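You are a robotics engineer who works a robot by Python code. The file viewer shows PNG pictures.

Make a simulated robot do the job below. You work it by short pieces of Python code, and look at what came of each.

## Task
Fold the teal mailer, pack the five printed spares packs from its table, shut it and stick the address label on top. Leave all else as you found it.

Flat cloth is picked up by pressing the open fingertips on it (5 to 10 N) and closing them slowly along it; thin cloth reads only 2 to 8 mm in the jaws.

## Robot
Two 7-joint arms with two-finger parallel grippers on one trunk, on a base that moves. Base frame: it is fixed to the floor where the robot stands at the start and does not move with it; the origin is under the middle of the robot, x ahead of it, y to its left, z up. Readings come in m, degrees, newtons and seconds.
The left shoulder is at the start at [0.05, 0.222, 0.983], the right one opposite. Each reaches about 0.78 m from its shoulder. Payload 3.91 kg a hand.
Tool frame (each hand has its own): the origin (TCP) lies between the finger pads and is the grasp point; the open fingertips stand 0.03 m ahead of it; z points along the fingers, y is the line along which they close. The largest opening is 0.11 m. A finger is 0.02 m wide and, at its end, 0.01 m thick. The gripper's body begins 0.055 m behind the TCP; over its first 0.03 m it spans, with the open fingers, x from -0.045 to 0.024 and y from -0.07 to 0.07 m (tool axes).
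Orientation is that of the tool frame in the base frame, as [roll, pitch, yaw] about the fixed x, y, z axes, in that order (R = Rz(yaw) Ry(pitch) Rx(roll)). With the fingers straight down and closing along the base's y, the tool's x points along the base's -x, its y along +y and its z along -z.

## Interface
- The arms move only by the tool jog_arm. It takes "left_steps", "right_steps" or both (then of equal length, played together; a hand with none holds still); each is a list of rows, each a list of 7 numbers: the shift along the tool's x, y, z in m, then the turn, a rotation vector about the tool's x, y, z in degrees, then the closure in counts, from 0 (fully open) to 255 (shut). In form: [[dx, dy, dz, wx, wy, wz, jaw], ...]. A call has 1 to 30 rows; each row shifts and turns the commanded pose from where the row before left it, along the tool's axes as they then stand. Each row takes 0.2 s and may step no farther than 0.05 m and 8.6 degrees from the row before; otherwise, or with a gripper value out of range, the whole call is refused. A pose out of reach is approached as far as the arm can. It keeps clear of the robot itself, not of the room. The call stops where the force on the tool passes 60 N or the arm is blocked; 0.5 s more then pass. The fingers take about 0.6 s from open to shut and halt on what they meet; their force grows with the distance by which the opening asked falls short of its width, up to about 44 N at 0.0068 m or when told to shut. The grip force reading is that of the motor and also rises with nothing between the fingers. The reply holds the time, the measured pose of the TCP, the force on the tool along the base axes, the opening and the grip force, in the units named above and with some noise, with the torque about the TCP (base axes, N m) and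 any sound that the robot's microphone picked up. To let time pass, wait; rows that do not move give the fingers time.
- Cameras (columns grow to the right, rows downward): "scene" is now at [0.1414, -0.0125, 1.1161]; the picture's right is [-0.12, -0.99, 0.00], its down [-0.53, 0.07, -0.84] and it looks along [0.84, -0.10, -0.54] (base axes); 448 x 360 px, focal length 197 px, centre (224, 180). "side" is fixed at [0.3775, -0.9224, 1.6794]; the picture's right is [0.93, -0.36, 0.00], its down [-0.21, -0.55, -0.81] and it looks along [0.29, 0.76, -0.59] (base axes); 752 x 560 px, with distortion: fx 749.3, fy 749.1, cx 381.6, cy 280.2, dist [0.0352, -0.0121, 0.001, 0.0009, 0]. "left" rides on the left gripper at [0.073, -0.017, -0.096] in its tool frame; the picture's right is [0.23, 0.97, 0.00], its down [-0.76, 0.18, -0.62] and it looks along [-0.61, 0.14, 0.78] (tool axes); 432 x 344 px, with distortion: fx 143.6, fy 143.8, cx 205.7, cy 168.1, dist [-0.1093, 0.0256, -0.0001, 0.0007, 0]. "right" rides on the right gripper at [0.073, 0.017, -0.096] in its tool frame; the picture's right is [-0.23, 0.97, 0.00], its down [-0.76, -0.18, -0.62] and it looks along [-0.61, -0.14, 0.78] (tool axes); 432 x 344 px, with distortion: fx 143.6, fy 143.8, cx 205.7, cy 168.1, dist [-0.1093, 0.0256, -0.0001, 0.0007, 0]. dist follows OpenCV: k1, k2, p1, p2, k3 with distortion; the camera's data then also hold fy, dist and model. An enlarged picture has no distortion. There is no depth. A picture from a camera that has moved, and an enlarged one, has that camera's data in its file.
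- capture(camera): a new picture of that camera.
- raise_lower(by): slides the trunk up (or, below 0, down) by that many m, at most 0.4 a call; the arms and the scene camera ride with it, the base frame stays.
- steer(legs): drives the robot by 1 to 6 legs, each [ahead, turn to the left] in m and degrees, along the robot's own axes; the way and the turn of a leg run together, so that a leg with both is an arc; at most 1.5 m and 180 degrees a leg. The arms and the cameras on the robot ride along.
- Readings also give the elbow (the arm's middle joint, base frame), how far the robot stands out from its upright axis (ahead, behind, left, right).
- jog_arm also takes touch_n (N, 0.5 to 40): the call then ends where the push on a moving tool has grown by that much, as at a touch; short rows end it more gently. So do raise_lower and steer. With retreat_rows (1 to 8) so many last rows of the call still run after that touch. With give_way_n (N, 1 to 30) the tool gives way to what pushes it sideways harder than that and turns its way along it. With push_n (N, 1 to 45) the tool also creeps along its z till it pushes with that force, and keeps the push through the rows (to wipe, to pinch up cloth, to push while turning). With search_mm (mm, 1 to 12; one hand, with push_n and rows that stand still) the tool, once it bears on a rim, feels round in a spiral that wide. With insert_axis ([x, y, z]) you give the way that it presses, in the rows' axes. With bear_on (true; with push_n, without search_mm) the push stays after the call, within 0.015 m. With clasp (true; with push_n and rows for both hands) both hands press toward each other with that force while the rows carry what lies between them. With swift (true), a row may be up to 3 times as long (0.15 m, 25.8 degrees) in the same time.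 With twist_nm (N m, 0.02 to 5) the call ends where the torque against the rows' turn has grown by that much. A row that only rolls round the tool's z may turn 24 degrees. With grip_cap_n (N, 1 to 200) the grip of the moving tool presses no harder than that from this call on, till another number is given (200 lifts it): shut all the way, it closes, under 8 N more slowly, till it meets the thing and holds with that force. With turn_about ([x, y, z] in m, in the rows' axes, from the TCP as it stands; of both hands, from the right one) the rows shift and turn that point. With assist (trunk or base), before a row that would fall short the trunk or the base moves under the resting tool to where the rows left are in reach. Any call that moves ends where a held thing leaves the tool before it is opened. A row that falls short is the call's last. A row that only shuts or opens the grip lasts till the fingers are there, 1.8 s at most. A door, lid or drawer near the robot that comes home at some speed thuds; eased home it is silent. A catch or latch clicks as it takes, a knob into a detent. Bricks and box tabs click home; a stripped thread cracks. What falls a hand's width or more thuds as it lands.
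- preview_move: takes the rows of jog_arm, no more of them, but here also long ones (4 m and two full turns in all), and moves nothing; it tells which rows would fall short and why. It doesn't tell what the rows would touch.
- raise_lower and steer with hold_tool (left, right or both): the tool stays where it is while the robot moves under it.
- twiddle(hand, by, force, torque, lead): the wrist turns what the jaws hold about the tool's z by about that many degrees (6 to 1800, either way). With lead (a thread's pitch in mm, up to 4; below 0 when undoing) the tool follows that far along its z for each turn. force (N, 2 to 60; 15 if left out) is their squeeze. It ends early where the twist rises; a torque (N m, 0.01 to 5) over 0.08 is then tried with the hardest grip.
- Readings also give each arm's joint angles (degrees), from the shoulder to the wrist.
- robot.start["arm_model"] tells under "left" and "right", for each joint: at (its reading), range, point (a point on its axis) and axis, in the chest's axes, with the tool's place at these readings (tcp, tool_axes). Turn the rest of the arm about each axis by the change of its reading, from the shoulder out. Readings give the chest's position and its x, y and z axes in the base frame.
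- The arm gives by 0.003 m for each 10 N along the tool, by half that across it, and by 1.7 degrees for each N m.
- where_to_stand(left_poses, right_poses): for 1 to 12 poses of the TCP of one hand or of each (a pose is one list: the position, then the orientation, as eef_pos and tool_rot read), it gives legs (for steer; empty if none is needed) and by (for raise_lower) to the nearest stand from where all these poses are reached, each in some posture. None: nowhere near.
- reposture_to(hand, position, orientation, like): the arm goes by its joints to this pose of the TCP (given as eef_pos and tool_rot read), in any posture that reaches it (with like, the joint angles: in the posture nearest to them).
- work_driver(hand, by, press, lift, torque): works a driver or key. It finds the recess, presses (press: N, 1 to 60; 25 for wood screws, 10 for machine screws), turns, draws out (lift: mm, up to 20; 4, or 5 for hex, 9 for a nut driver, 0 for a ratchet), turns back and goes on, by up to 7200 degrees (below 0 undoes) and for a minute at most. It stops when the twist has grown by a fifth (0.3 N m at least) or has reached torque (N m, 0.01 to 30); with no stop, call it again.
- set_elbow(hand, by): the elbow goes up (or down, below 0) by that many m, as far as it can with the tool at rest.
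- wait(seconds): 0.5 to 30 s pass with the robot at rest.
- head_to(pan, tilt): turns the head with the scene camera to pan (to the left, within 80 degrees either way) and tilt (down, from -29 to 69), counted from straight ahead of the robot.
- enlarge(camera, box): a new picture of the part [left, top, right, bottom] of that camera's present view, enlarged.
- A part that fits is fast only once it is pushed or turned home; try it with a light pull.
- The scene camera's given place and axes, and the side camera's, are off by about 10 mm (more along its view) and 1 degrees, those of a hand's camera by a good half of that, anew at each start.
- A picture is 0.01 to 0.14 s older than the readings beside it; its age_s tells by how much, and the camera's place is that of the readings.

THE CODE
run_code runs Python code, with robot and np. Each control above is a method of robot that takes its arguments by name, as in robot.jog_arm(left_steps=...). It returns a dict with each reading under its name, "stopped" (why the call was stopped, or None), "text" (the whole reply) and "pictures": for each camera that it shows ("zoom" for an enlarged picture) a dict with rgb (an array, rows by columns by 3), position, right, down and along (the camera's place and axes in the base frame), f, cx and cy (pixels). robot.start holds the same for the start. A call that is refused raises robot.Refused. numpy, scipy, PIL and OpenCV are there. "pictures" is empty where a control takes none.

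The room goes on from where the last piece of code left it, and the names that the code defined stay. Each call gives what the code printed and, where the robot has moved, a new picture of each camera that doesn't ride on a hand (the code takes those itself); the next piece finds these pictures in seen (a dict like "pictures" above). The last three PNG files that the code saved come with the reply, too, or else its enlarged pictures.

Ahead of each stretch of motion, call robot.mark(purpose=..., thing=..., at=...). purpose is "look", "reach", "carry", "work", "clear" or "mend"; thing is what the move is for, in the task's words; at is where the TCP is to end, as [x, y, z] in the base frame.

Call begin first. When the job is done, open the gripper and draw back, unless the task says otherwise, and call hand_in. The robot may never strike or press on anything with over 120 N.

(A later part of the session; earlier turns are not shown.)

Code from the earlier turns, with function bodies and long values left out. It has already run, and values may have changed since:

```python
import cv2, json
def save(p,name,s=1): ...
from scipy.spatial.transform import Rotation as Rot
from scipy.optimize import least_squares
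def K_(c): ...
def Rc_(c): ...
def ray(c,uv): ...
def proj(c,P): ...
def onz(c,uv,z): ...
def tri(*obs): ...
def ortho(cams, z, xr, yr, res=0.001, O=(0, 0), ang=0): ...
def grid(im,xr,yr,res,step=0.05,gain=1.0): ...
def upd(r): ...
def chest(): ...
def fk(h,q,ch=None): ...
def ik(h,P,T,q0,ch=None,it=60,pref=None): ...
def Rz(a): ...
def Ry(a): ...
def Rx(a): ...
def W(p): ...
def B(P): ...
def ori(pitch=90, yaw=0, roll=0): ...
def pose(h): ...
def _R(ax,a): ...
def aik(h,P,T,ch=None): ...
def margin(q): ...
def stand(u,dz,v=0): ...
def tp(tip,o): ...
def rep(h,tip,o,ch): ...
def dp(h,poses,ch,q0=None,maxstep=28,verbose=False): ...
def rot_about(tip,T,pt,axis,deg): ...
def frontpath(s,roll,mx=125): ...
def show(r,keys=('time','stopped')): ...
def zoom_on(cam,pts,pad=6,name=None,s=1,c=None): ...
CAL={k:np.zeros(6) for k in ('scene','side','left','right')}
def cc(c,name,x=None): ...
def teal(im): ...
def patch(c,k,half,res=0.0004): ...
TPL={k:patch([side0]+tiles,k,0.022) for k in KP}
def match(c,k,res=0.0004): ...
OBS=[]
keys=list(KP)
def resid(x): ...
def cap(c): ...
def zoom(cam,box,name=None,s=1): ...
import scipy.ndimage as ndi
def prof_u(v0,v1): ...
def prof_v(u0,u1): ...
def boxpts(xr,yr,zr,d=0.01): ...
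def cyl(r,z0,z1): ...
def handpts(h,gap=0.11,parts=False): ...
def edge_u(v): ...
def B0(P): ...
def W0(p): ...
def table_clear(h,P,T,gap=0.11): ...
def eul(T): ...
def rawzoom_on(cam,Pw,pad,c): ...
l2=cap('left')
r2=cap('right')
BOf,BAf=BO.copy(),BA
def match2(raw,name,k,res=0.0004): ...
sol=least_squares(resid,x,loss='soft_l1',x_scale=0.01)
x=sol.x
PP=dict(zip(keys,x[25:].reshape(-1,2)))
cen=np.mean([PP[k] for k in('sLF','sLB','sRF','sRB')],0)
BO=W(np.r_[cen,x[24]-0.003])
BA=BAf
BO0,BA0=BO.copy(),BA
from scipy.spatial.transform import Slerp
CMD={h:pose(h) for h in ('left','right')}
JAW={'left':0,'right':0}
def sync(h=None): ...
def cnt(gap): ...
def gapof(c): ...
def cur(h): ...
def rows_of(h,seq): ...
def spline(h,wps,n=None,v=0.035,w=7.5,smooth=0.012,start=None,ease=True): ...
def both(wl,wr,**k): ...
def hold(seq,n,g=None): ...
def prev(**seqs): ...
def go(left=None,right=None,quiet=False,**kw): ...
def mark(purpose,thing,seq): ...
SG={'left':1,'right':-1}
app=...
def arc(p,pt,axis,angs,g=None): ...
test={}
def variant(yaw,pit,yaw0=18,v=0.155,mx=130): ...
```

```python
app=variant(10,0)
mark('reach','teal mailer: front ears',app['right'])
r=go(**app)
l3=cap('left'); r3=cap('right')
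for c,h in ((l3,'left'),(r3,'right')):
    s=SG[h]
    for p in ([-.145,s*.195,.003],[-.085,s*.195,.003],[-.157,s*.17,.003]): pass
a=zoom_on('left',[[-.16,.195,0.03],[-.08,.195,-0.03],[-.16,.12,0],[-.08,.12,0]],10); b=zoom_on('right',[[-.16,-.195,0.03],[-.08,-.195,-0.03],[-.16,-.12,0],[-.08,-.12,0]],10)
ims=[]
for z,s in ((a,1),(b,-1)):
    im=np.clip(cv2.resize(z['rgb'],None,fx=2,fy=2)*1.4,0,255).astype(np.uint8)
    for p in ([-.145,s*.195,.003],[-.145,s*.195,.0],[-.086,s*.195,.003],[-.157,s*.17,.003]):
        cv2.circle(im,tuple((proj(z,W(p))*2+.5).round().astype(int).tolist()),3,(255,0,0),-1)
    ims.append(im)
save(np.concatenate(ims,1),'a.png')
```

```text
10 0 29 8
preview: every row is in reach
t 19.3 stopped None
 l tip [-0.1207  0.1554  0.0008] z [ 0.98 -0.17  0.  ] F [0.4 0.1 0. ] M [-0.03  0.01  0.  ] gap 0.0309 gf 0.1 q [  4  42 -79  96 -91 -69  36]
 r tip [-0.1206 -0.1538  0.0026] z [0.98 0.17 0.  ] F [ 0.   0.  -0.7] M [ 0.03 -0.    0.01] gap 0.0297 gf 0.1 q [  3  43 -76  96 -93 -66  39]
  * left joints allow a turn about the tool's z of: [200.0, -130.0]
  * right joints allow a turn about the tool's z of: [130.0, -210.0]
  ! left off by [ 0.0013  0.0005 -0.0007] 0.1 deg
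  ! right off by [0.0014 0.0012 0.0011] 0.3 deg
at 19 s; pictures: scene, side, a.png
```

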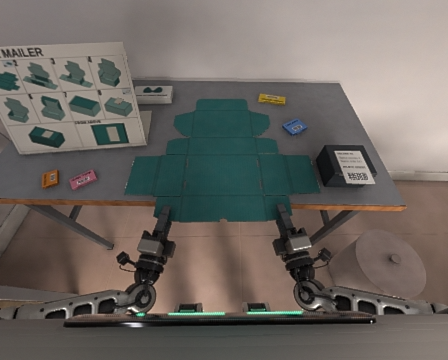

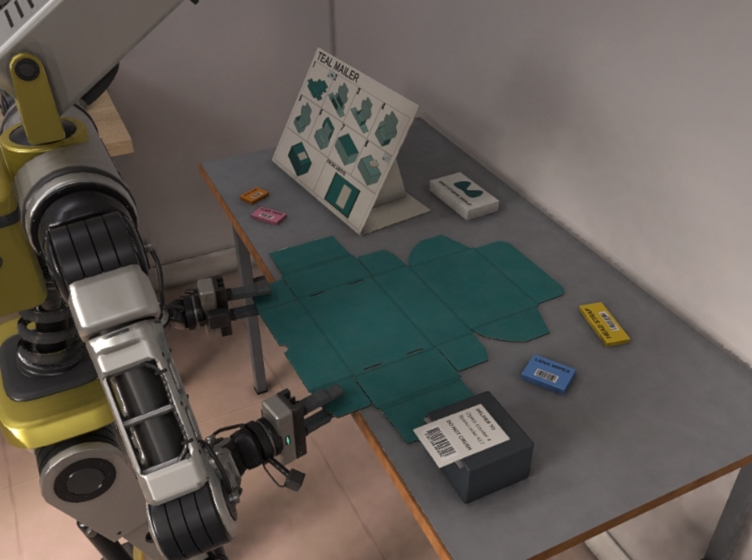

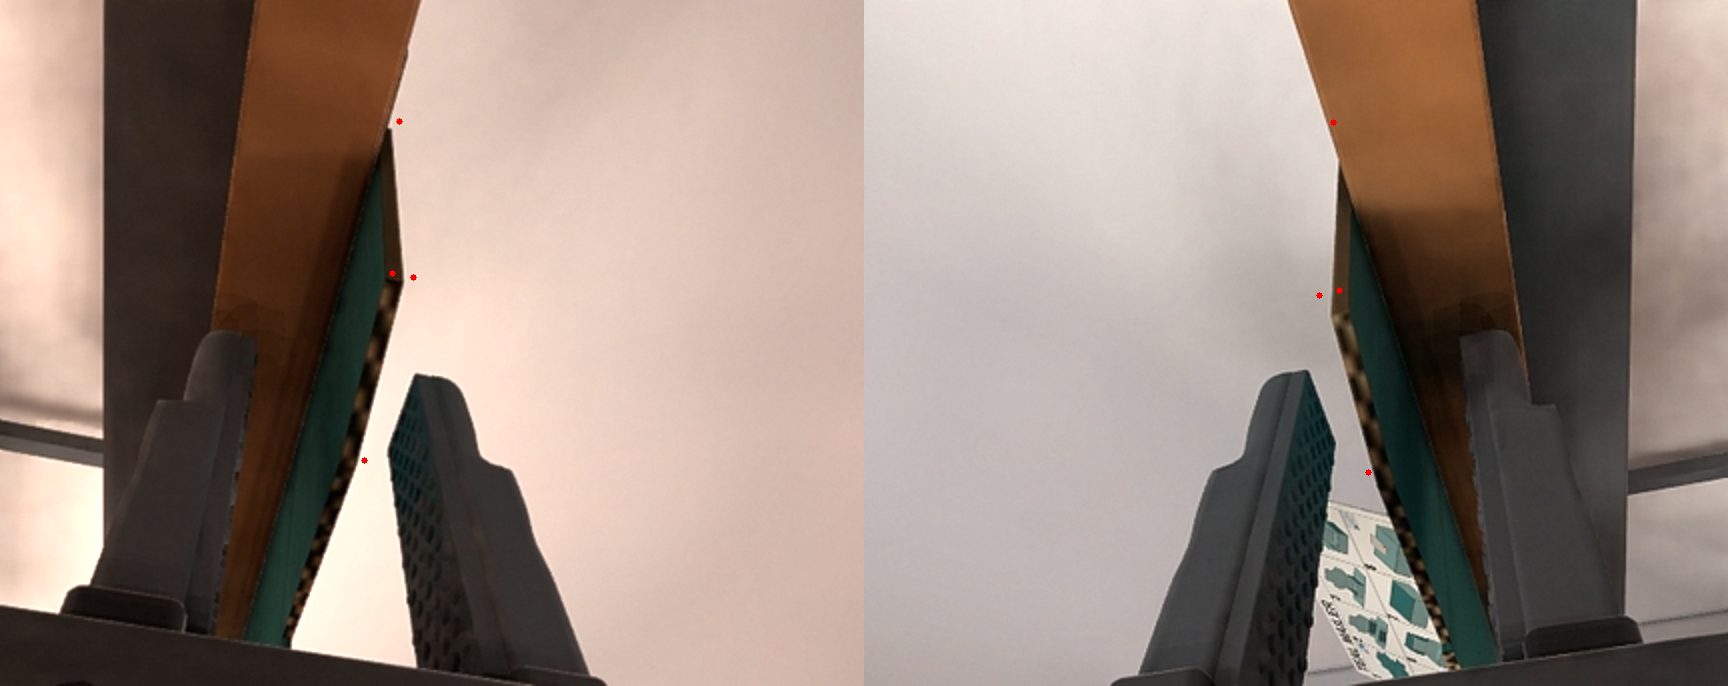

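```python
def shut(h,g=0.0,n=1): c=cur(h); return [(c[0],c[1],g)]*n
r=go(left=shut('left'),right=shut('right'),grip_cap_n=35)
def ramp(a0,a1,step=6.5):
    n=int(np.ceil(abs(a1-a0)/step))+1; w=np.ones(n)
    if n>3: w[0]=w[-1]=0.5
    return a0+(a1-a0)*np.cumsum(w)/w.sum()
if min(r['left_finger_gap'],r['right_finger_gap'])<0.006:
    G0={h:cur(h) for h in SG}
    seq={h:hold(arc(G0[h],[-0.0792,0,0.001],[0,1,0],ramp(0,112)),3) for h in SG}
    mark('work','teal mailer: front wall',seq['right'])
    r=go(**seq)
    zoom_on('scene',[[-.1,.25,0],[.2,-.25,0],[-.1,-.25,.15],[-.1,.25,.15]],5,'a.png',2.2)
```

```text
t 20.6 stopped None
 l tip [-0.1208  0.1548  0.0015] z [ 0.98 -0.17  0.  ] F [-1.8  0.3  2. ] M [-0.   -0.01 -0.01] gap 0.0018 gf 44.5 q [  4  41 -79  96 -91 -69  36]
 r tip [-0.1205 -0.1539  0.0025] z [0.98 0.17 0.01] F [-0.2 -0.3 -0.4] M [-0.03 -0.05  0.01] gap 0.0019 gf 43.9 q [  3  43 -76  96 -93 -67  39]
  * left_mean force: [-0.14, 0.11, 1.23]
  * right_mean force: [0.07, 0.14, -0.14]
  * left joints allow a turn about the tool's z of: [200.0, -130.0]
  * right joints allow a turn about the tool's z of: [130.0, -210.0]
  ! right off by [0.0015 0.0011 0.0009] 0.3 deg
t 25.1 stopped None
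 l tip [-0.0618  0.1554  0.0421] z [-0.37 -0.17 -0.91] F [0.  0.2 2.8] M [-0.07 -0.05 -0.03] gap 0.0018 gf 43.8 q [ 53  31 -64  78  81 -98 -46]
 r tip [-0.0628 -0.154   0.0397] z [-0.37  0.18 -0.91] F [-0.6  1.5 -0.2] M [ 0.    0.04 -0.02] gap 0.0019 gf 44.4 q [ 54  32 -65  78  82 -98 -48]
  * left_mean force: [-0.52, -1.92, 2.94]
  * right_mean force: [-0.24, 1.88, -0.37]
  * left joints allow a turn about the tool's z of: [120.0, -220.0]
  * right joints allow a turn about the tool's z of: [220.0, -120.0]
  ! left off by [0.001  0.0004 0.0016] 0.3 deg
at 25 s; pictures: scene, side, a.png
```

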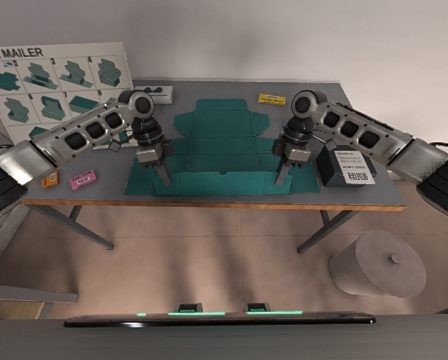

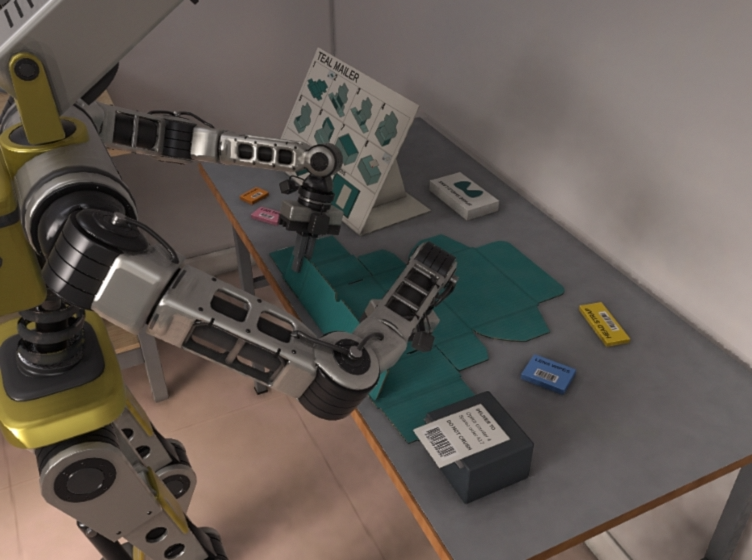

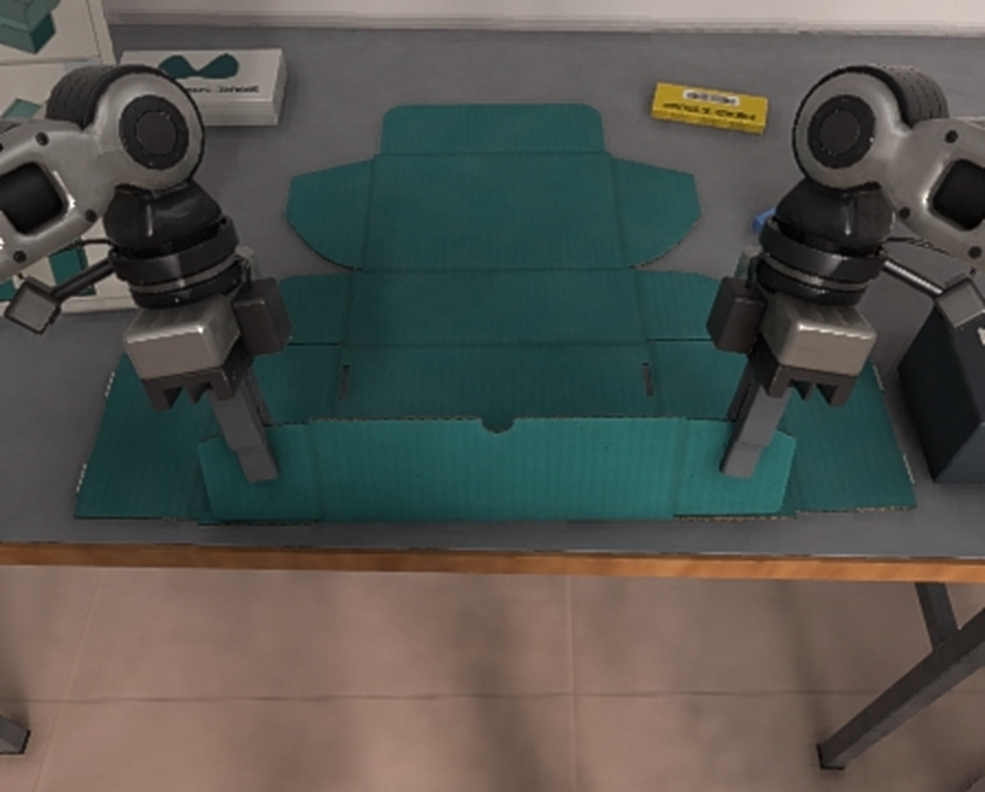

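```python
r=go(left=shut('left',0.10),right=shut('right',0.10))
sc=zoom_on('scene',[[-.13,.22,0],[.0,-.22,0],[-.13,-.22,.1],[-.0,.22,.1]],5,'a.png',2.5)
l4=cap('left'); r4=cap('right')
save(np.concatenate([l4['rgb'],r4['rgb']],1),'b.png',1.8)
for a in (60,70,80,90,100,112):
    p=[-0.0792-0.083*np.cos(np.radians(a)),0.05,0.0015+0.083*np.sin(np.radians(a))]; print(a,proj(sc,W(p))*2.5)
```

```text
t 26.1 stopped None
 l tip [-0.0634  0.1563  0.04  ] z [-0.37 -0.17 -0.91] F [ 0.1  0.4 -0.2] M [-0.01 -0.01 -0.02] gap 0.0998 gf 0.0 q [ 53  31 -64  78  81 -98 -46]
 r tip [-0.0629 -0.1546  0.0397] z [-0.37  0.18 -0.91] F [ 1.  -0.  -0.4] M [ 0.01 -0.   -0.04] gap 0.1000 gf 0.1 q [ 54  32 -64  78  82 -98 -48]
  * left_mean force: [-0.1, -0.42, 0.73]
  * right_mean force: [-0.11, 0.45, 0.38]
  * left joints allow a turn about the tool's z of: [120.0, -220.0]
  * right joints allow a turn about the tool's z of: [220.0, -120.0]
  ! left off by [-0.0006  0.0013 -0.0005] 0.2 deg
60 [409.3653 535.1286]
70 [409.5068 500.2122]
80 [410.2013 466.8564]
90 [411.4038 436.4779]
100 [413.0436 410.2448]
112 [415.4633 385.4183]
at 26 s; pictures: scene, side, a.png, b.png
```

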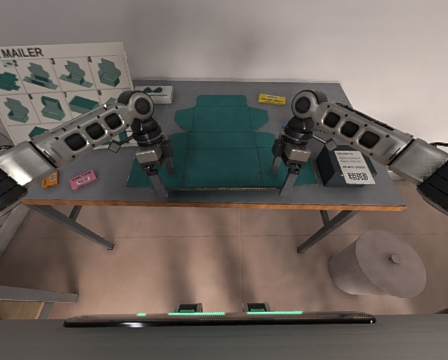

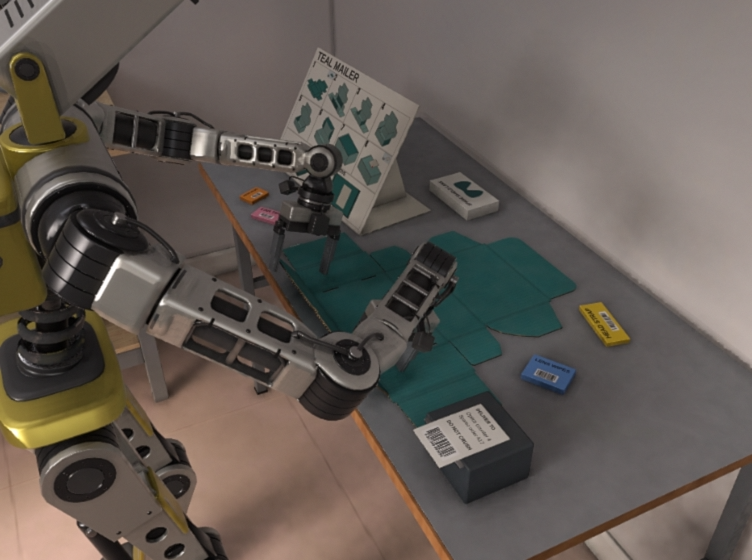

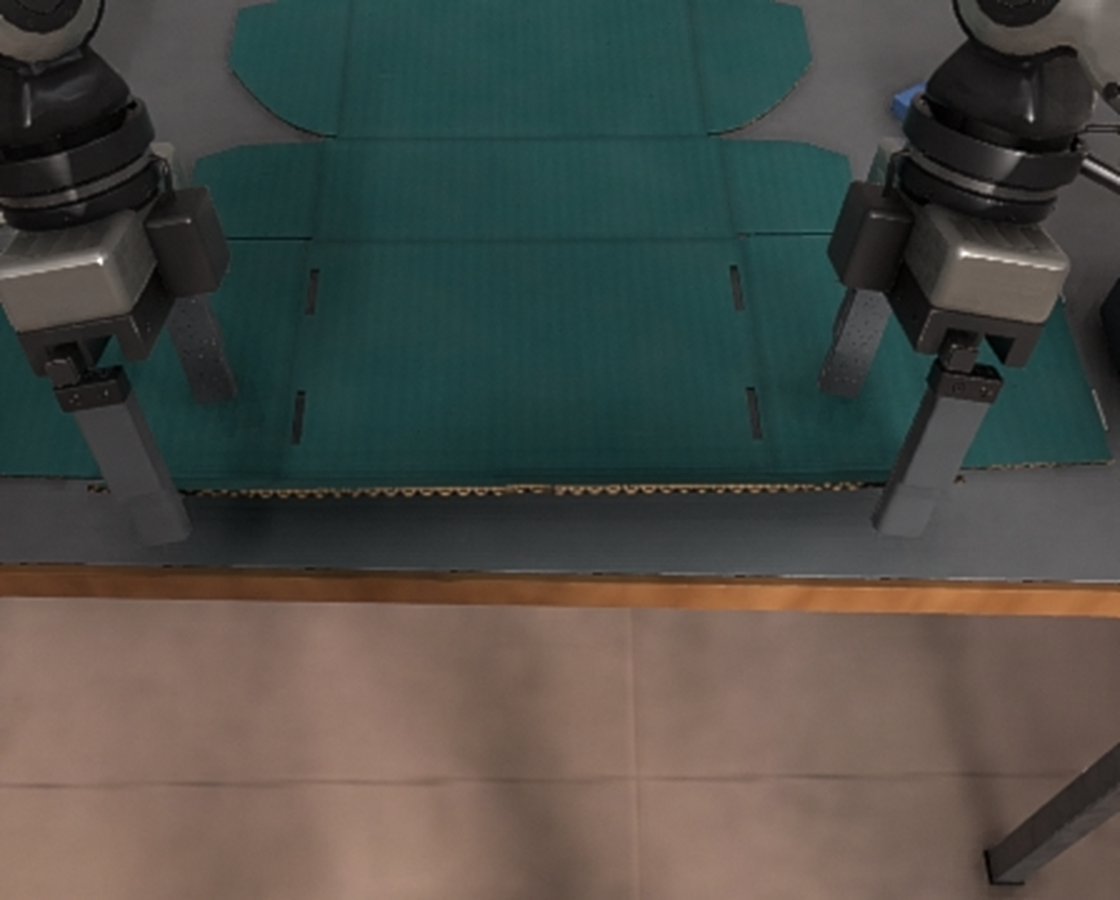

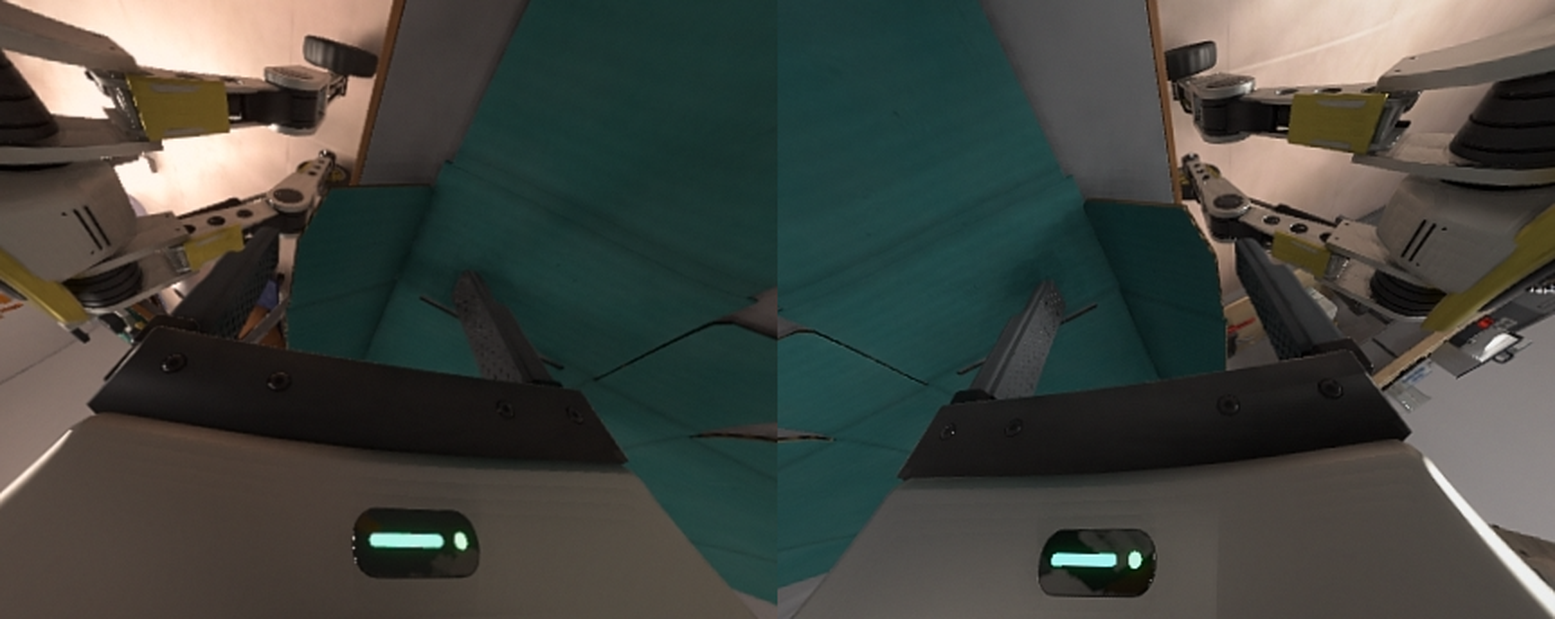

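```python
ZM=0.0015
def hinge(p,ax,deg):
    M=np.eye(4); R=Rot.from_rotvec(np.array(ax,float)*np.radians(deg)).as_matrix(); p=np.array(p,float); M[:3,:3]=R; M[:3,3]=p-R@p; return M
ANG=dict(F=0,Bk=0,lid=0,tuck=0,FL=0,FR=0,BL=0,BR=0,WL=0,WR=0,OL=0,OR=0,SL=0,SR=0,IL=0,IR=0)
def panels(A=None):
    a=dict(ANG); a.update(A or {}); out={}; I=np.eye(4)
    def add(n,M,poly): p=np.c_[np.array(poly,float),np.full(len(poly),ZM)]; out[n]=p@M[:3,:3].T+M[:3,3]; out['_'+n]=M
    add('base',I,[(-.079,-.1235),(.079,-.1235),(.079,.1235),(-.079,.1235)])
    MF=hinge([-.079,0,ZM],[0,1,0],a['F']); add('F',MF,[(-.079,-.12),(-.079,.12),(-.162,.12),(-.162,-.12)])
    MB=hinge([.079,0,ZM],[0,-1,0],a['Bk']); add('Bk',MB,[(.079,-.12),(.079,.12),(.162,.12),(.162,-.12)])
    ML=MB@hinge([.162,0,ZM],[0,-1,0],a['lid']); add('lid',ML,[(.162,-.112),(.162,.112),(.3165,.112),(.3165,-.112)])
    add('tuck',ML@hinge([.3165,0,ZM],[0,-1,0],a['tuck']),[(.3165,-.1075),(.3165,.1075),(.375,.1075),(.388,.102),(.3935,.089),(.3935,-.089),(.388,-.102),(.375,-.1075)])
    for k,s in (('L',1),('R',-1)):
        ear=[(.082,.12),(.082,.191),(.086,.1945),(.144,.1945),(.157,.169),(.1605,.12)]
        add('F'+k,MF@hinge([0,s*.12,ZM],[s,0,0],a['F'+k]),[(-u,s*v) for u,v in ear])
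        add('B'+k,MB@hinge([0,s*.12,ZM],[s,0,0],a['B'+k]),[(u,s*v) for u,v in ear])
        add('W'+k,ML@hinge([0,s*.112,ZM],[s,0,0],a['W'+k]),[(u,s*v) for u,v in [(.165,.112),(.169,.125),(.186,.15),(.205,.168),(.231,.186),(.284,.186),(.31,.112)]])
        MO=hinge([0,s*.1235,ZM],[s,0,0],a['O'+k]); add('O'+k,MO,[(-.0805,s*.1235),(.0805,s*.1235),(.0805,s*.2062),(-.0805,s*.2062)])
        MS=MO@hinge([0,s*.2062,ZM],[s,0,0],a['S'+k]); add('S'+k,MS,[(-.076,s*.2062),(.076,s*.2062),(.076,s*.2133),(-.076,s*.2133)])
        add('I'+k,MS@hinge([0,s*.2133,ZM],[s,0,0],a['I'+k]),[(-.076,s*.2133),(.076,s*.2133),(.073,s*.2935),(-.073,s*.2935)])
    return out
def overlay(c,A=None,s=2.0,gain=1.4,only=None,col=(255,60,60),extra=()):
    im=np.clip(cv2.resize(c['rgb'],None,fx=s,fy=s,interpolation=cv2.INTER_CUBIC)*gain,0,255).astype(np.uint8)
    polys=[p for n,p in panels(A).items() if n[0]!='_' and (only is None or n in only)]
    polys+=[np.array([[u+a,v+b,.003] for a,b in ((-.016,-.002),(.016,-.002),(.016,.002),(-.016,.002))]) for u in(-.042,.042) for v in(-.1165,.1165)]+list(extra)
    for p in polys:
        q=np.concatenate([np.linspace(a,b,8) for a,b in zip(p,np.roll(p,-1,0))]); Pw=W(q)
        ok=((Pw-c['position'])@c['along'])>0.35*np.linalg.norm(Pw-c['position'],axis=1)
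        uv=(proj(c,Pw)+.5)*s-.5
        for i in range(len(q)-1):
            if ok[i] and ok[i+1]: cv2.line(im,tuple(int(t) for t in uv[i]*8),tuple(int(t) for t in uv[i+1]*8),col,1,cv2.LINE_AA,3)
    return im
def setframe(Pw,Pb):
    """planar pose of the box frame from measured world points Pw of box points Pb"""
    global BO,BA
    Pw=np.array(Pw)[:,:2];Pb=np.array(Pb)[:,:2];a=Pw-Pw.mean(0);b=Pb-Pb.mean(0)
    BA=float(np.degrees(np.arctan2((b[:,0]*a[:,1]-b[:,1]*a[:,0]).sum(),(a*b).sum()))); BO=np.r_[Pw.mean(0)-Rz(BA)[:2,:2]@Pb.mean(0),BO[2]]
    print('frame',B0(BO).round(4),round(BA-BA0,2),'res',np.abs(W(np.c_[Pb,np.zeros(len(Pb))])[:,:2]-Pw).max().round(4))
def px(p,s): return (np.array(p,float)+.5)/s-.5
setframe(onz(sc,px([(298,417),(313,292),(754,413),(737,287)],2.5),0.803),[(-.042,.1165),(.042,.1165),(-.042,-.1165),(.042,-.1165)])
for a in (55,58,61,64):
    print(a,proj(sc,W(panels({'F':a})['F'][2]*[1,0,1]))*2.5)
save(np.concatenate([overlay(c,{'F':58},2) for c in (l4,r4)],1),'a.png')
```

```text
frame [0.0294 0.0009 0.    ] 0.06 res 0.0005
55 [527.9738 489.8251]
58 [527.865  479.6465]
61 [527.7534 469.4674]
64 [527.6394 459.3289]
at 26 s; pictures: a.png
```

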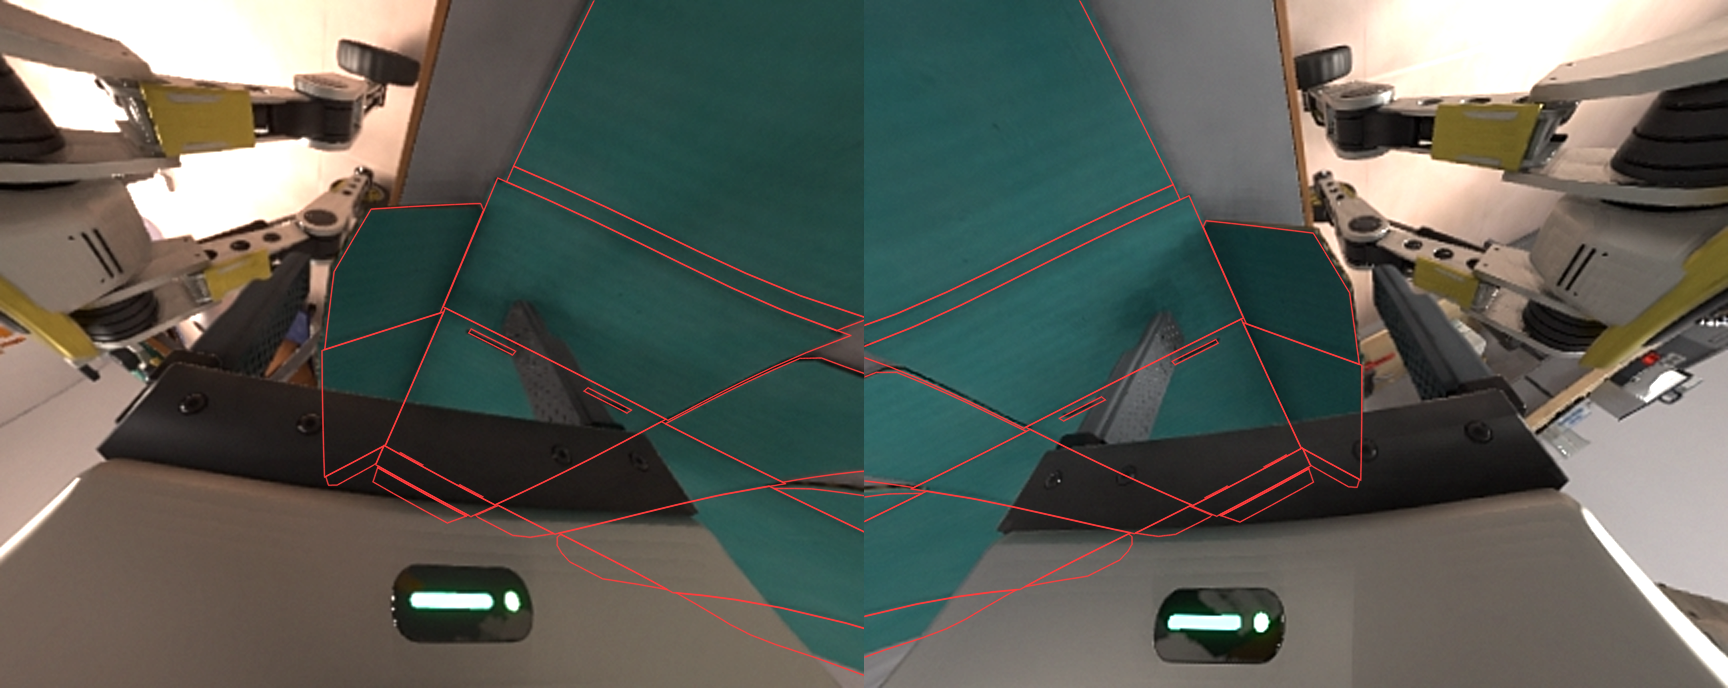

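```python
from scipy.spatial import cKDTree
def hp(h,p): P,T=tp(p[0],p[1]); return P+handpts(h,p[2])@T.T
def handgap(pl,pr): return cKDTree(hp('left',pl)).query(hp('right',pr))[0].min()
def eargrip(s,a,g,r=0.040,v=0.153): return rot_about([-0.079-r,s*v,ZM],ori(0,0,s*90),[-0.079,0,ZM],[0,1,0],a)+(g,)
sync()
reg=both(*[[eargrip(s,55.5,0.028)] for s in (1,-1)])
def shift(seq,d,f=None):
    n=len(seq); f=np.linspace(0,1,n+1)[1:] if f is None else f
    return [(p[0]+np.array(d)*t,p[1],p[2]) for p,t in zip(seq,f)]
for mx in (136,140):
    test={}
    for h,s in SG.items():
        A=ramp(55.5,mx,10); f=shift([eargrip(s,a,0) for a in A],[-0.05,0,0],(A-55.5)/(mx-55.5))
        b=shift([eargrip(s,a,0) for a in (120,105,90)],[-0.05,0,0],[1,1,1])
        e=arc(b[-1],[-0.129,s*0.12,0],[0,0,-s],range(14,141,14))
        test[h]=reg[h][2::3]+f+b+e
    print(mx,len(test[h]),'table',[round(table_clear(h,*tp(*test[h][len(reg[h][2::3])+len(A)-1][:2]),0.003),4) for h in SG],'hands',[round(handgap(a,b),3) for a,b in zip(test['left'][-5:],test['right'][-5:])])
    prev(**test)
```

```text
136 26 table [np.float64(0.021), np.float64(0.021)] hands [np.float64(0.098), np.float64(0.085), np.float64(0.067), np.float64(0.059), np.float64(0.011)]
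preview: every row is in reach
140 26 table [np.float64(0.0184), np.float64(0.0184)] hands [np.float64(0.098), np.float64(0.085), np.float64(0.067), np.float64(0.059), np.float64(0.011)]
preview: every row is in reach
at 26 s; pictures: scene, side
```

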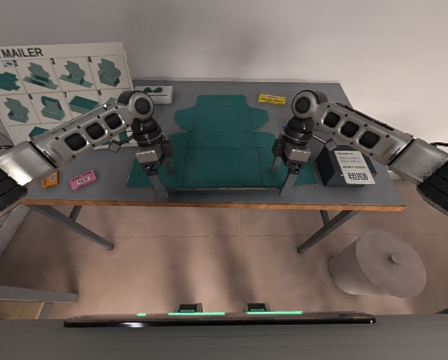

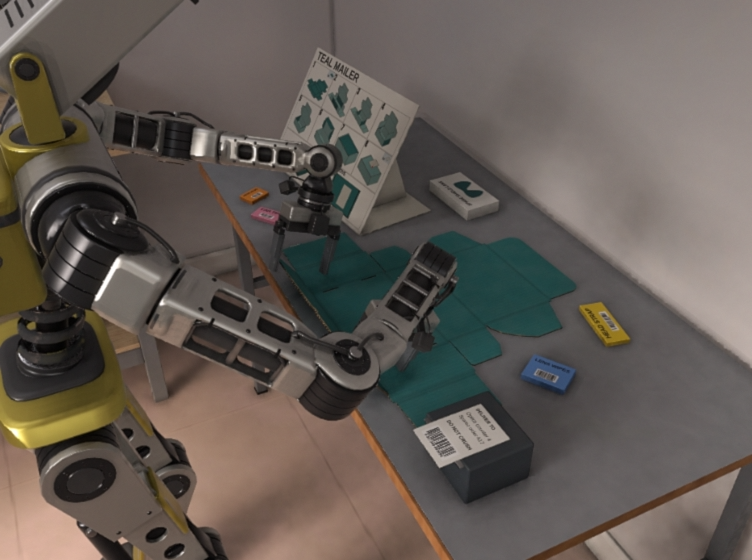

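```python
RG=0.046
reg=both(*[[eargrip(s,55.5,0.028,RG)] for s in (1,-1)])
for mx in (142,146,150):
    test={}
    for h,s in SG.items():
        A=ramp(55.5,mx,10); f=shift([eargrip(s,a,0,RG) for a in A],[-0.10,0,0],(A-55.5)/(mx-55.5))
        b=shift([eargrip(s,a,0,RG) for a in (120,105,90)],[-0.10,0,0],[1,1,1])
        e=arc(b[-1],[-0.179,s*0.12,0],[0,0,-s],range(14,141,14))
        test[h]=reg[h][2::3]+f+b+e
    print(mx,len(test[h]),len(reg[h][2::3])+len(A),'table',[round(table_clear(h,*tp(*test[h][len(reg[h][2::3])+len(A)-1][:2]),0.003),4) for h in SG])
    prev(**test)
```

```text
142 26 13 table [np.float64(0.022), np.float64(0.0208)]
preview: every row is in reach
146 27 14 table [np.float64(0.0167), np.float64(0.0167)]
preview: every row is in reach
150 27 14 table [np.float64(0.0064), np.float64(0.0064)]
preview: every row is in reach
at 26 s; pictures: scene, side
```

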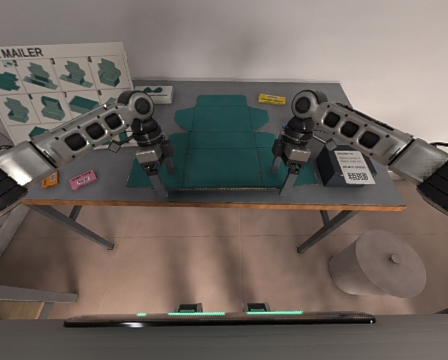

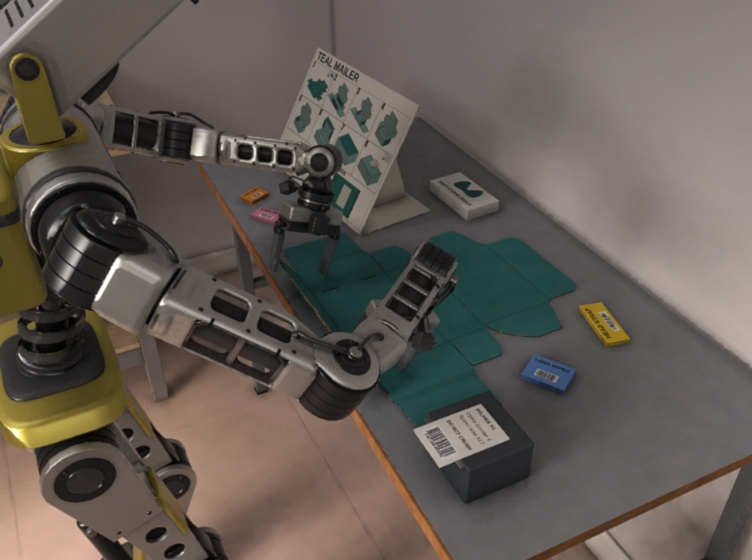

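```python
mark('reach','teal mailer: front ears',reg['right'])
r=go(**reg)
r=go(left=shut('left'),right=shut('right'),quiet=True)
def ftmean(n=5,pivot=None):
    Fs={h:[] for h in SG};Ms={h:[] for h in SG}
    for i in range(n):
        r=upd(robot.wait(seconds=0.5))
        for h in SG: Fs[h].append(r.get(h+'_mean force',r[h+'_ft_force'])); Ms[h].append(r[h+'_torque'])
    Ft=np.zeros(3);Mt=np.zeros(3)
    for h in SG:
        F=Rz(-BA)@np.mean(Fs[h],0);M=Rz(-BA)@np.mean(Ms[h],0); print(' ',h,'F',F.round(2),'M',M.round(3))
        Ft+=F
        if pivot is not None: Mt+=M+np.cross(B(pose(h)[0])-pivot,F)
    print('  total F',Ft.round(2),'M about pivot',Mt.round(3))
print(r['left_finger_gap'],r['right_finger_gap'])
if 0.001<min(r['left_finger_gap'],r['right_finger_gap']) and max(r['left_finger_gap'],r['right_finger_gap'])<0.005:
    A=ramp(55.5,146); seq={h:shift([eargrip(s,a,0,RG) for a in A],[-0.10,0,0],(A-55.5)/(146-55.5)) for h,s in SG.items()}
    mark('work','teal mailer: front wall',seq['right'])
    r=go(**seq)
    BO=W([-0.10,0,0])
    ftmean(4,np.array([-0.079,0,ZM]))
    zoom_on('scene',[[-.1,.25,0],[.2,-.25,0],[-.1,-.25,.15],[-.1,.25,.15]],5,'a.png',2.2)
```

```text
t 28.4 stopped None
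 l tip [-0.1044  0.1517  0.0377] z [ 0.56  0.   -0.83] F [ 0.2 -0.2  0.6] M [-0.02  0.   -0.01] gap 0.0278 gf 0.1 q [ 39  46 -78 124  13 -81 -11]
 r tip [-0.1058 -0.154   0.0403] z [ 0.57  0.   -0.82] F [ 0.5 -0.4 -1. ] M [-0.01 -0.04  0.02] gap 0.0279 gf 0.1 q [ 37  48 -76 125  13 -78 -13]
  * left joints allow a turn about the tool's z of: [210.0, -210.0]
  * right joints allow a turn about the tool's z of: [220.0, -210.0]
  ! left off by [ 0.0007 -0.0014 -0.0017] 0.2 deg
  ! right off by [-0.0009 -0.0012  0.0008] 0.4 deg
  ! left off by [ 0.0005 -0.0012 -0.0013] 0.1 deg
  ! right off by [-0.0008 -0.0013  0.0005] 0.4 deg
0.002 0.0019
t 33.4 stopped None
 l tip [-0.1342  0.1511  0.0327] z [-0.8  0.  -0.6] F [ 2.4  3.  21.5] M [ 0.5  -1.25  0.41] gap 0.0033 gf 43.4 q [  63   12  -88   40  101 -114  -58]
 r tip [-0.1346 -0.1531  0.0337] z [-0.81  0.02 -0.59] F [ 1.3 -3.8 20.4] M [-0.32 -1.07 -0.8 ] gap 0.0035 gf 44.1 q [  63   13  -89   39  102 -115  -60]
  * left joints allow a turn about the tool's z of: [110.0, -230.0]
  * right joints allow a turn about the tool's z of: [240.0, -110.0]
  ! left off by [ 0.0058 -0.002   0.0067] 3.0 deg
  ! right off by [ 0.0056 -0.0006  0.0075] 2.7 deg
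  left F [ 3.42  2.86 20.3 ] M [ 0.539 -1.232  0.385]
  right F [ 0.64 -3.26 19.26] M [-0.356 -1.07  -0.74 ]
  total F [ 4.07 -0.4  39.56] M about pivot [ 0.313 -4.82  -0.801]
at 35 s; pictures: scene, side, a.png
```

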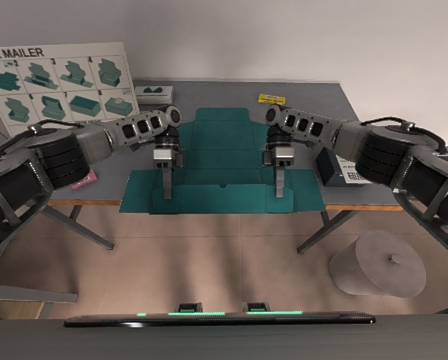

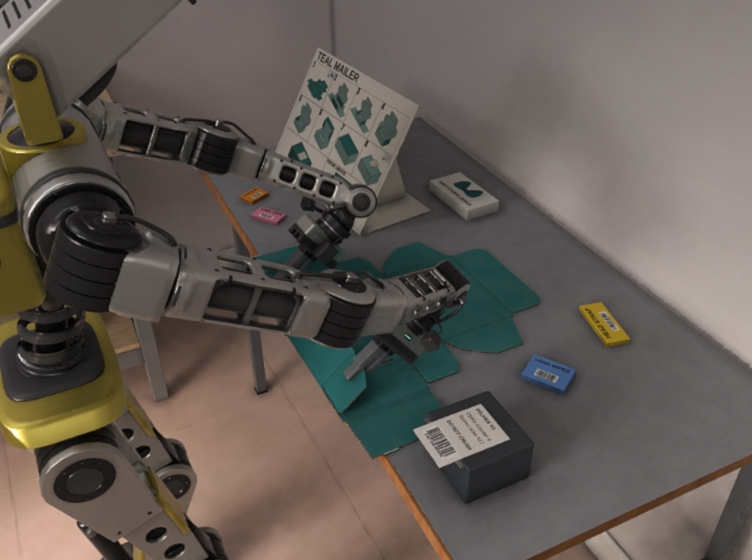

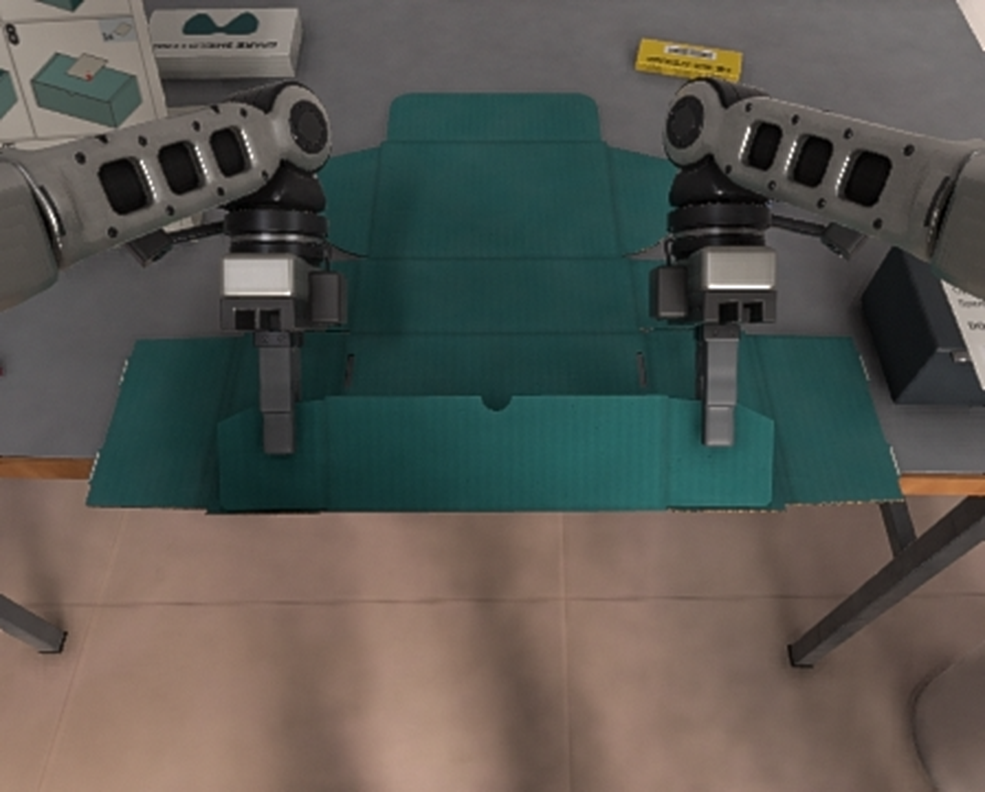

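```python
seq={h:[eargrip(s,a,0,RG) for a in ramp(146,80)] for h,s in SG.items()}
for h in SG: seq[h]=hold(seq[h],2)
mark('work','teal mailer: front wall',seq['right'])
r=go(**seq)
r=go(left=shut('left',0.012)+shut('left',0.03),right=shut('right',0.012)+shut('right',0.03))
sc=zoom_on('scene',[[-.13,.22,0],[.1,-.22,0],[-.13,-.22,.1],[.1,.22,.1]],5,'a.png',2.5)
l4=cap('left'); r4=cap('right')
save(np.concatenate([overlay(c,{'F':75},2) for c in (l4,r4)],1),'b.png')
```

```text
t 38.4 stopped None
 l tip [-0.0856  0.1517  0.0467] z [ 0.18 -0.   -0.98] F [-0.5 -0.2 -0.3] M [-0.29 -0.08 -0.08] gap 0.0017 gf 44.1 q [ 61  47 -94 129  48 -82  -4]
 r tip [-0.0849 -0.1531  0.0486] z [ 0.18  0.   -0.98] F [-0.4 -0.2  3.2] M [0.05 0.01 0.01] gap 0.0017 gf 43.1 q [ 63  50 -96 130  49 -80  -6]
  * left_mean force: [-0.15, -0.23, 0.77]
  * right_mean force: [0.65, 0.15, 1.57]
  * left joints allow a turn about the tool's z of: [200.0, -240.0]
  * right joints allow a turn about the tool's z of: [250.0, -190.0]
  ! left off by [ 0.0013 -0.0013 -0.0001] 0.3 deg
  ! right off by [ 0.002  -0.0002  0.0018] 0.4 deg
t 39.4 stopped None
 l tip [-0.0856  0.152   0.0468] z [ 0.18  0.01 -0.98] F [-0.5 -0.6  0. ] M [0.   0.02 0.05] gap 0.0298 gf 0.0 q [ 62  47 -95 129  48 -83  -4]
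 r tip [-0.0852 -0.154   0.0469] z [ 0.18 -0.   -0.98] F [ 0.4  0.7 -0.8] M [-0.01  0.02 -0.01] gap 0.0300 gf 0.1 q [ 63  50 -96 130  49 -80  -6]
  * left_mean force: [-0.39, 0.04, 0.24]
  * right_mean force: [-0.32, 0.09, 0.2]
  * left joints allow a turn about the tool's z of: [200.0, -240.0]
  * right joints allow a turn about the tool's z of: [250.0, -190.0]
  ! left off by [ 0.0013 -0.0012  0.    ] 0.6 deg
  ! right off by [ 0.0017 -0.0009  0.0001] 0.3 deg
at 39 s; pictures: scene, side, a.png, b.png
```

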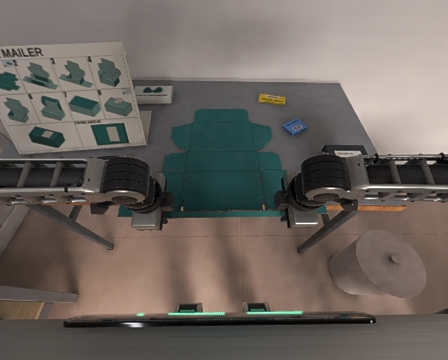

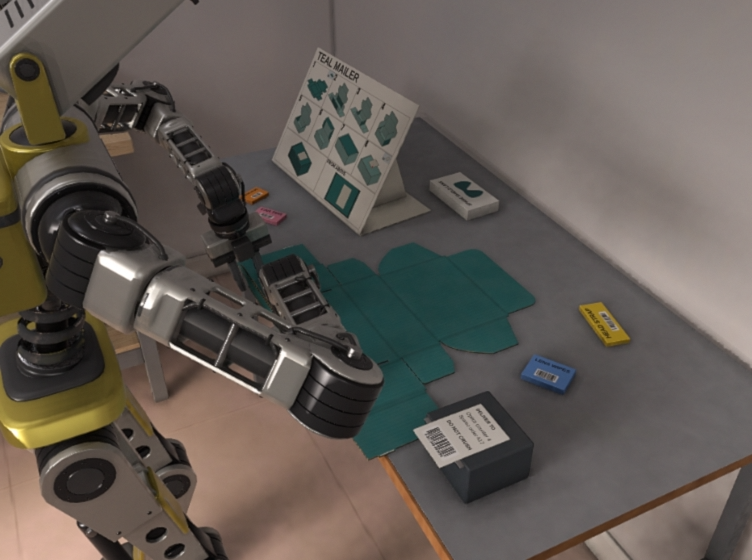

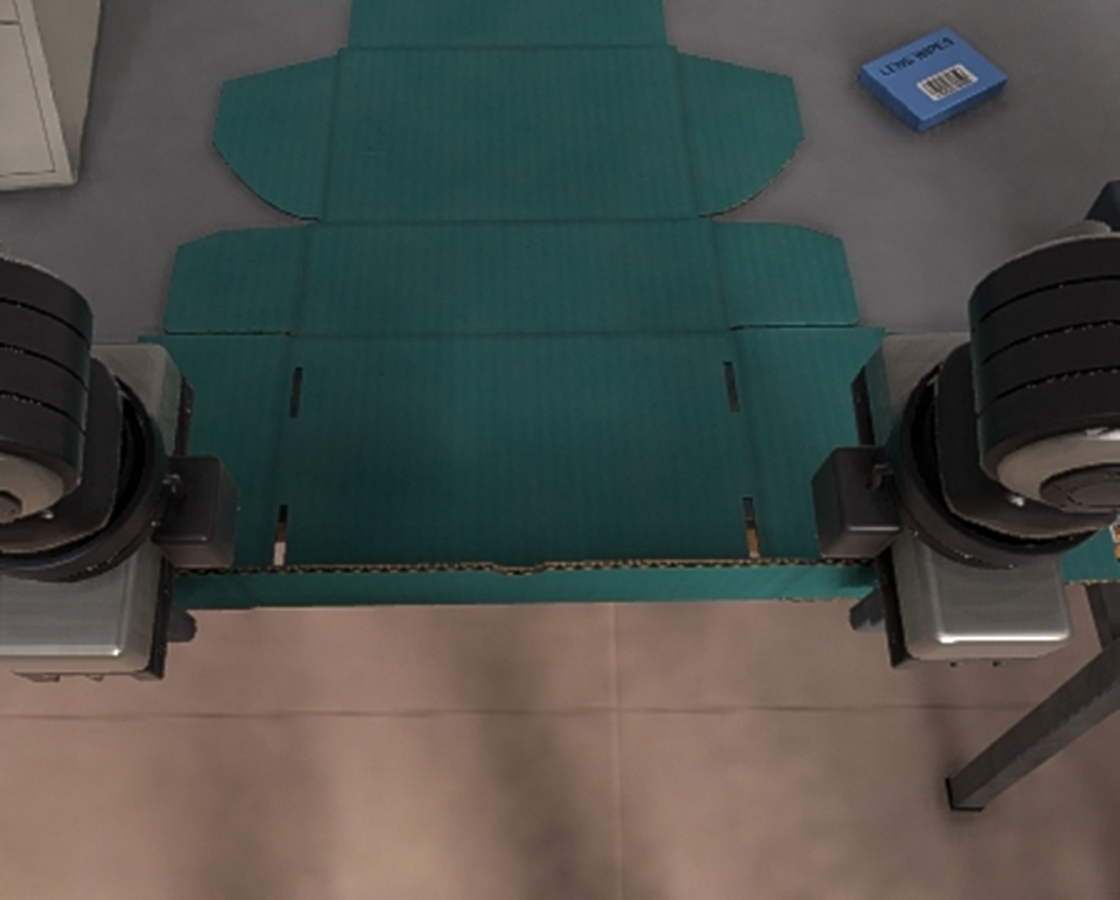

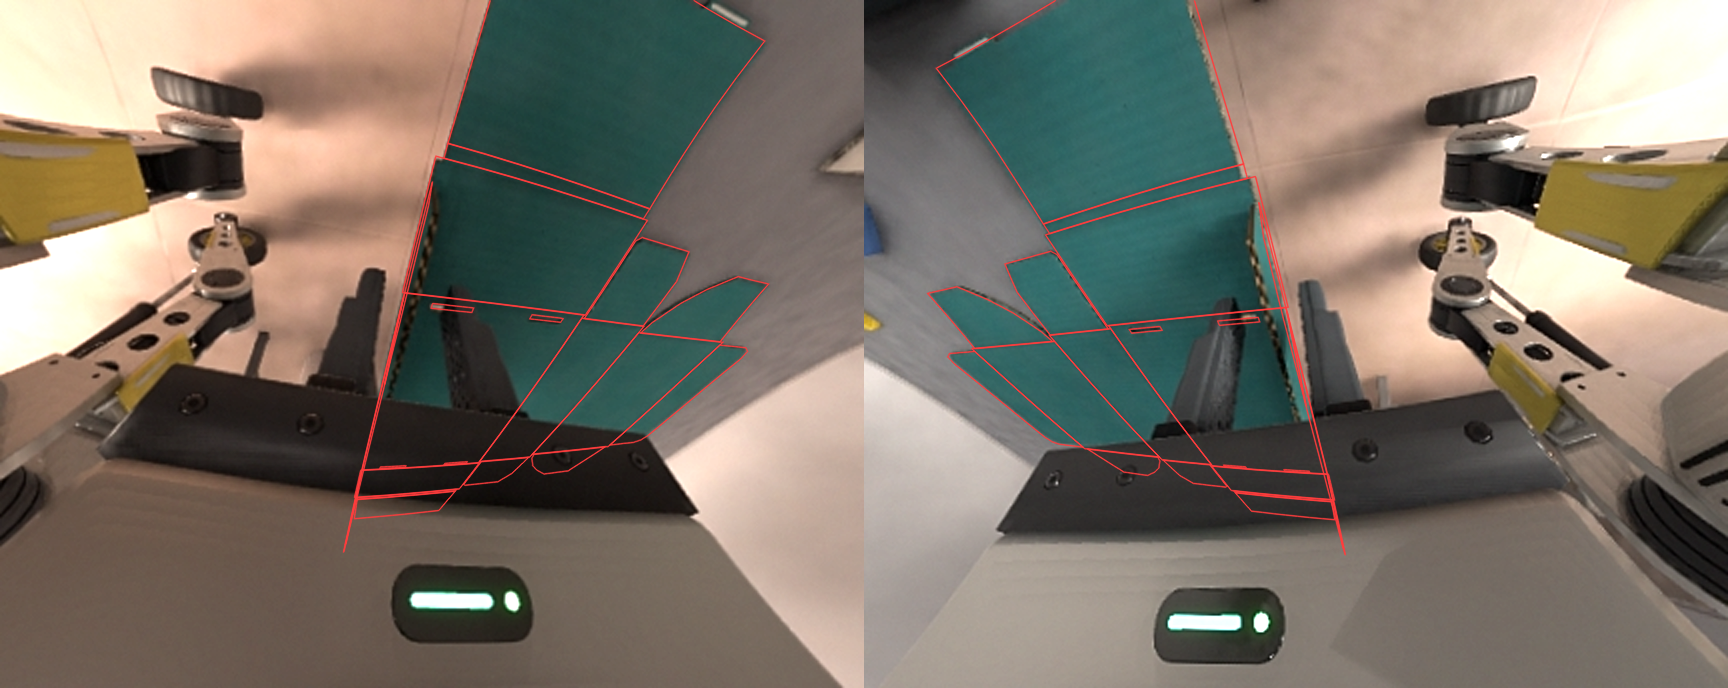

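```python
setframe(onz(sc,px([(297,392),(731,387),(281,535),(750,527),(223,81),(793,76)],2.5),0.803),[(.042,.1165),(.042,-.1165),(-.042,.1165),(-.042,-.1165),(.284,.186),(.284,-.186)])
for a in (76,78,80,82,84):
    print(a,proj(sc,W(panels({'F':a})['F'][2]*[1,0.5,1]))*2.5)
ims=[overlay(zoom_on(h,[[-.1,s*.2,0.08],[-.06,s*.12,0.0],[-.1,s*.2,0],[-.08,s*.12,.085]],25),{'F':80},2) for h,s in SG.items()]
save(np.concatenate(ims,1),'a.png')
```

```text
frame [-0.0683  0.0009  0.    ] 0.2 res 0.0008
76 [370.9054 571.3367]
78 [371.1159 564.3158]
80 [371.3538 557.3815]
82 [371.6185 550.5459]
84 [371.9093 543.8204]
at 39 s; pictures: a.png
```

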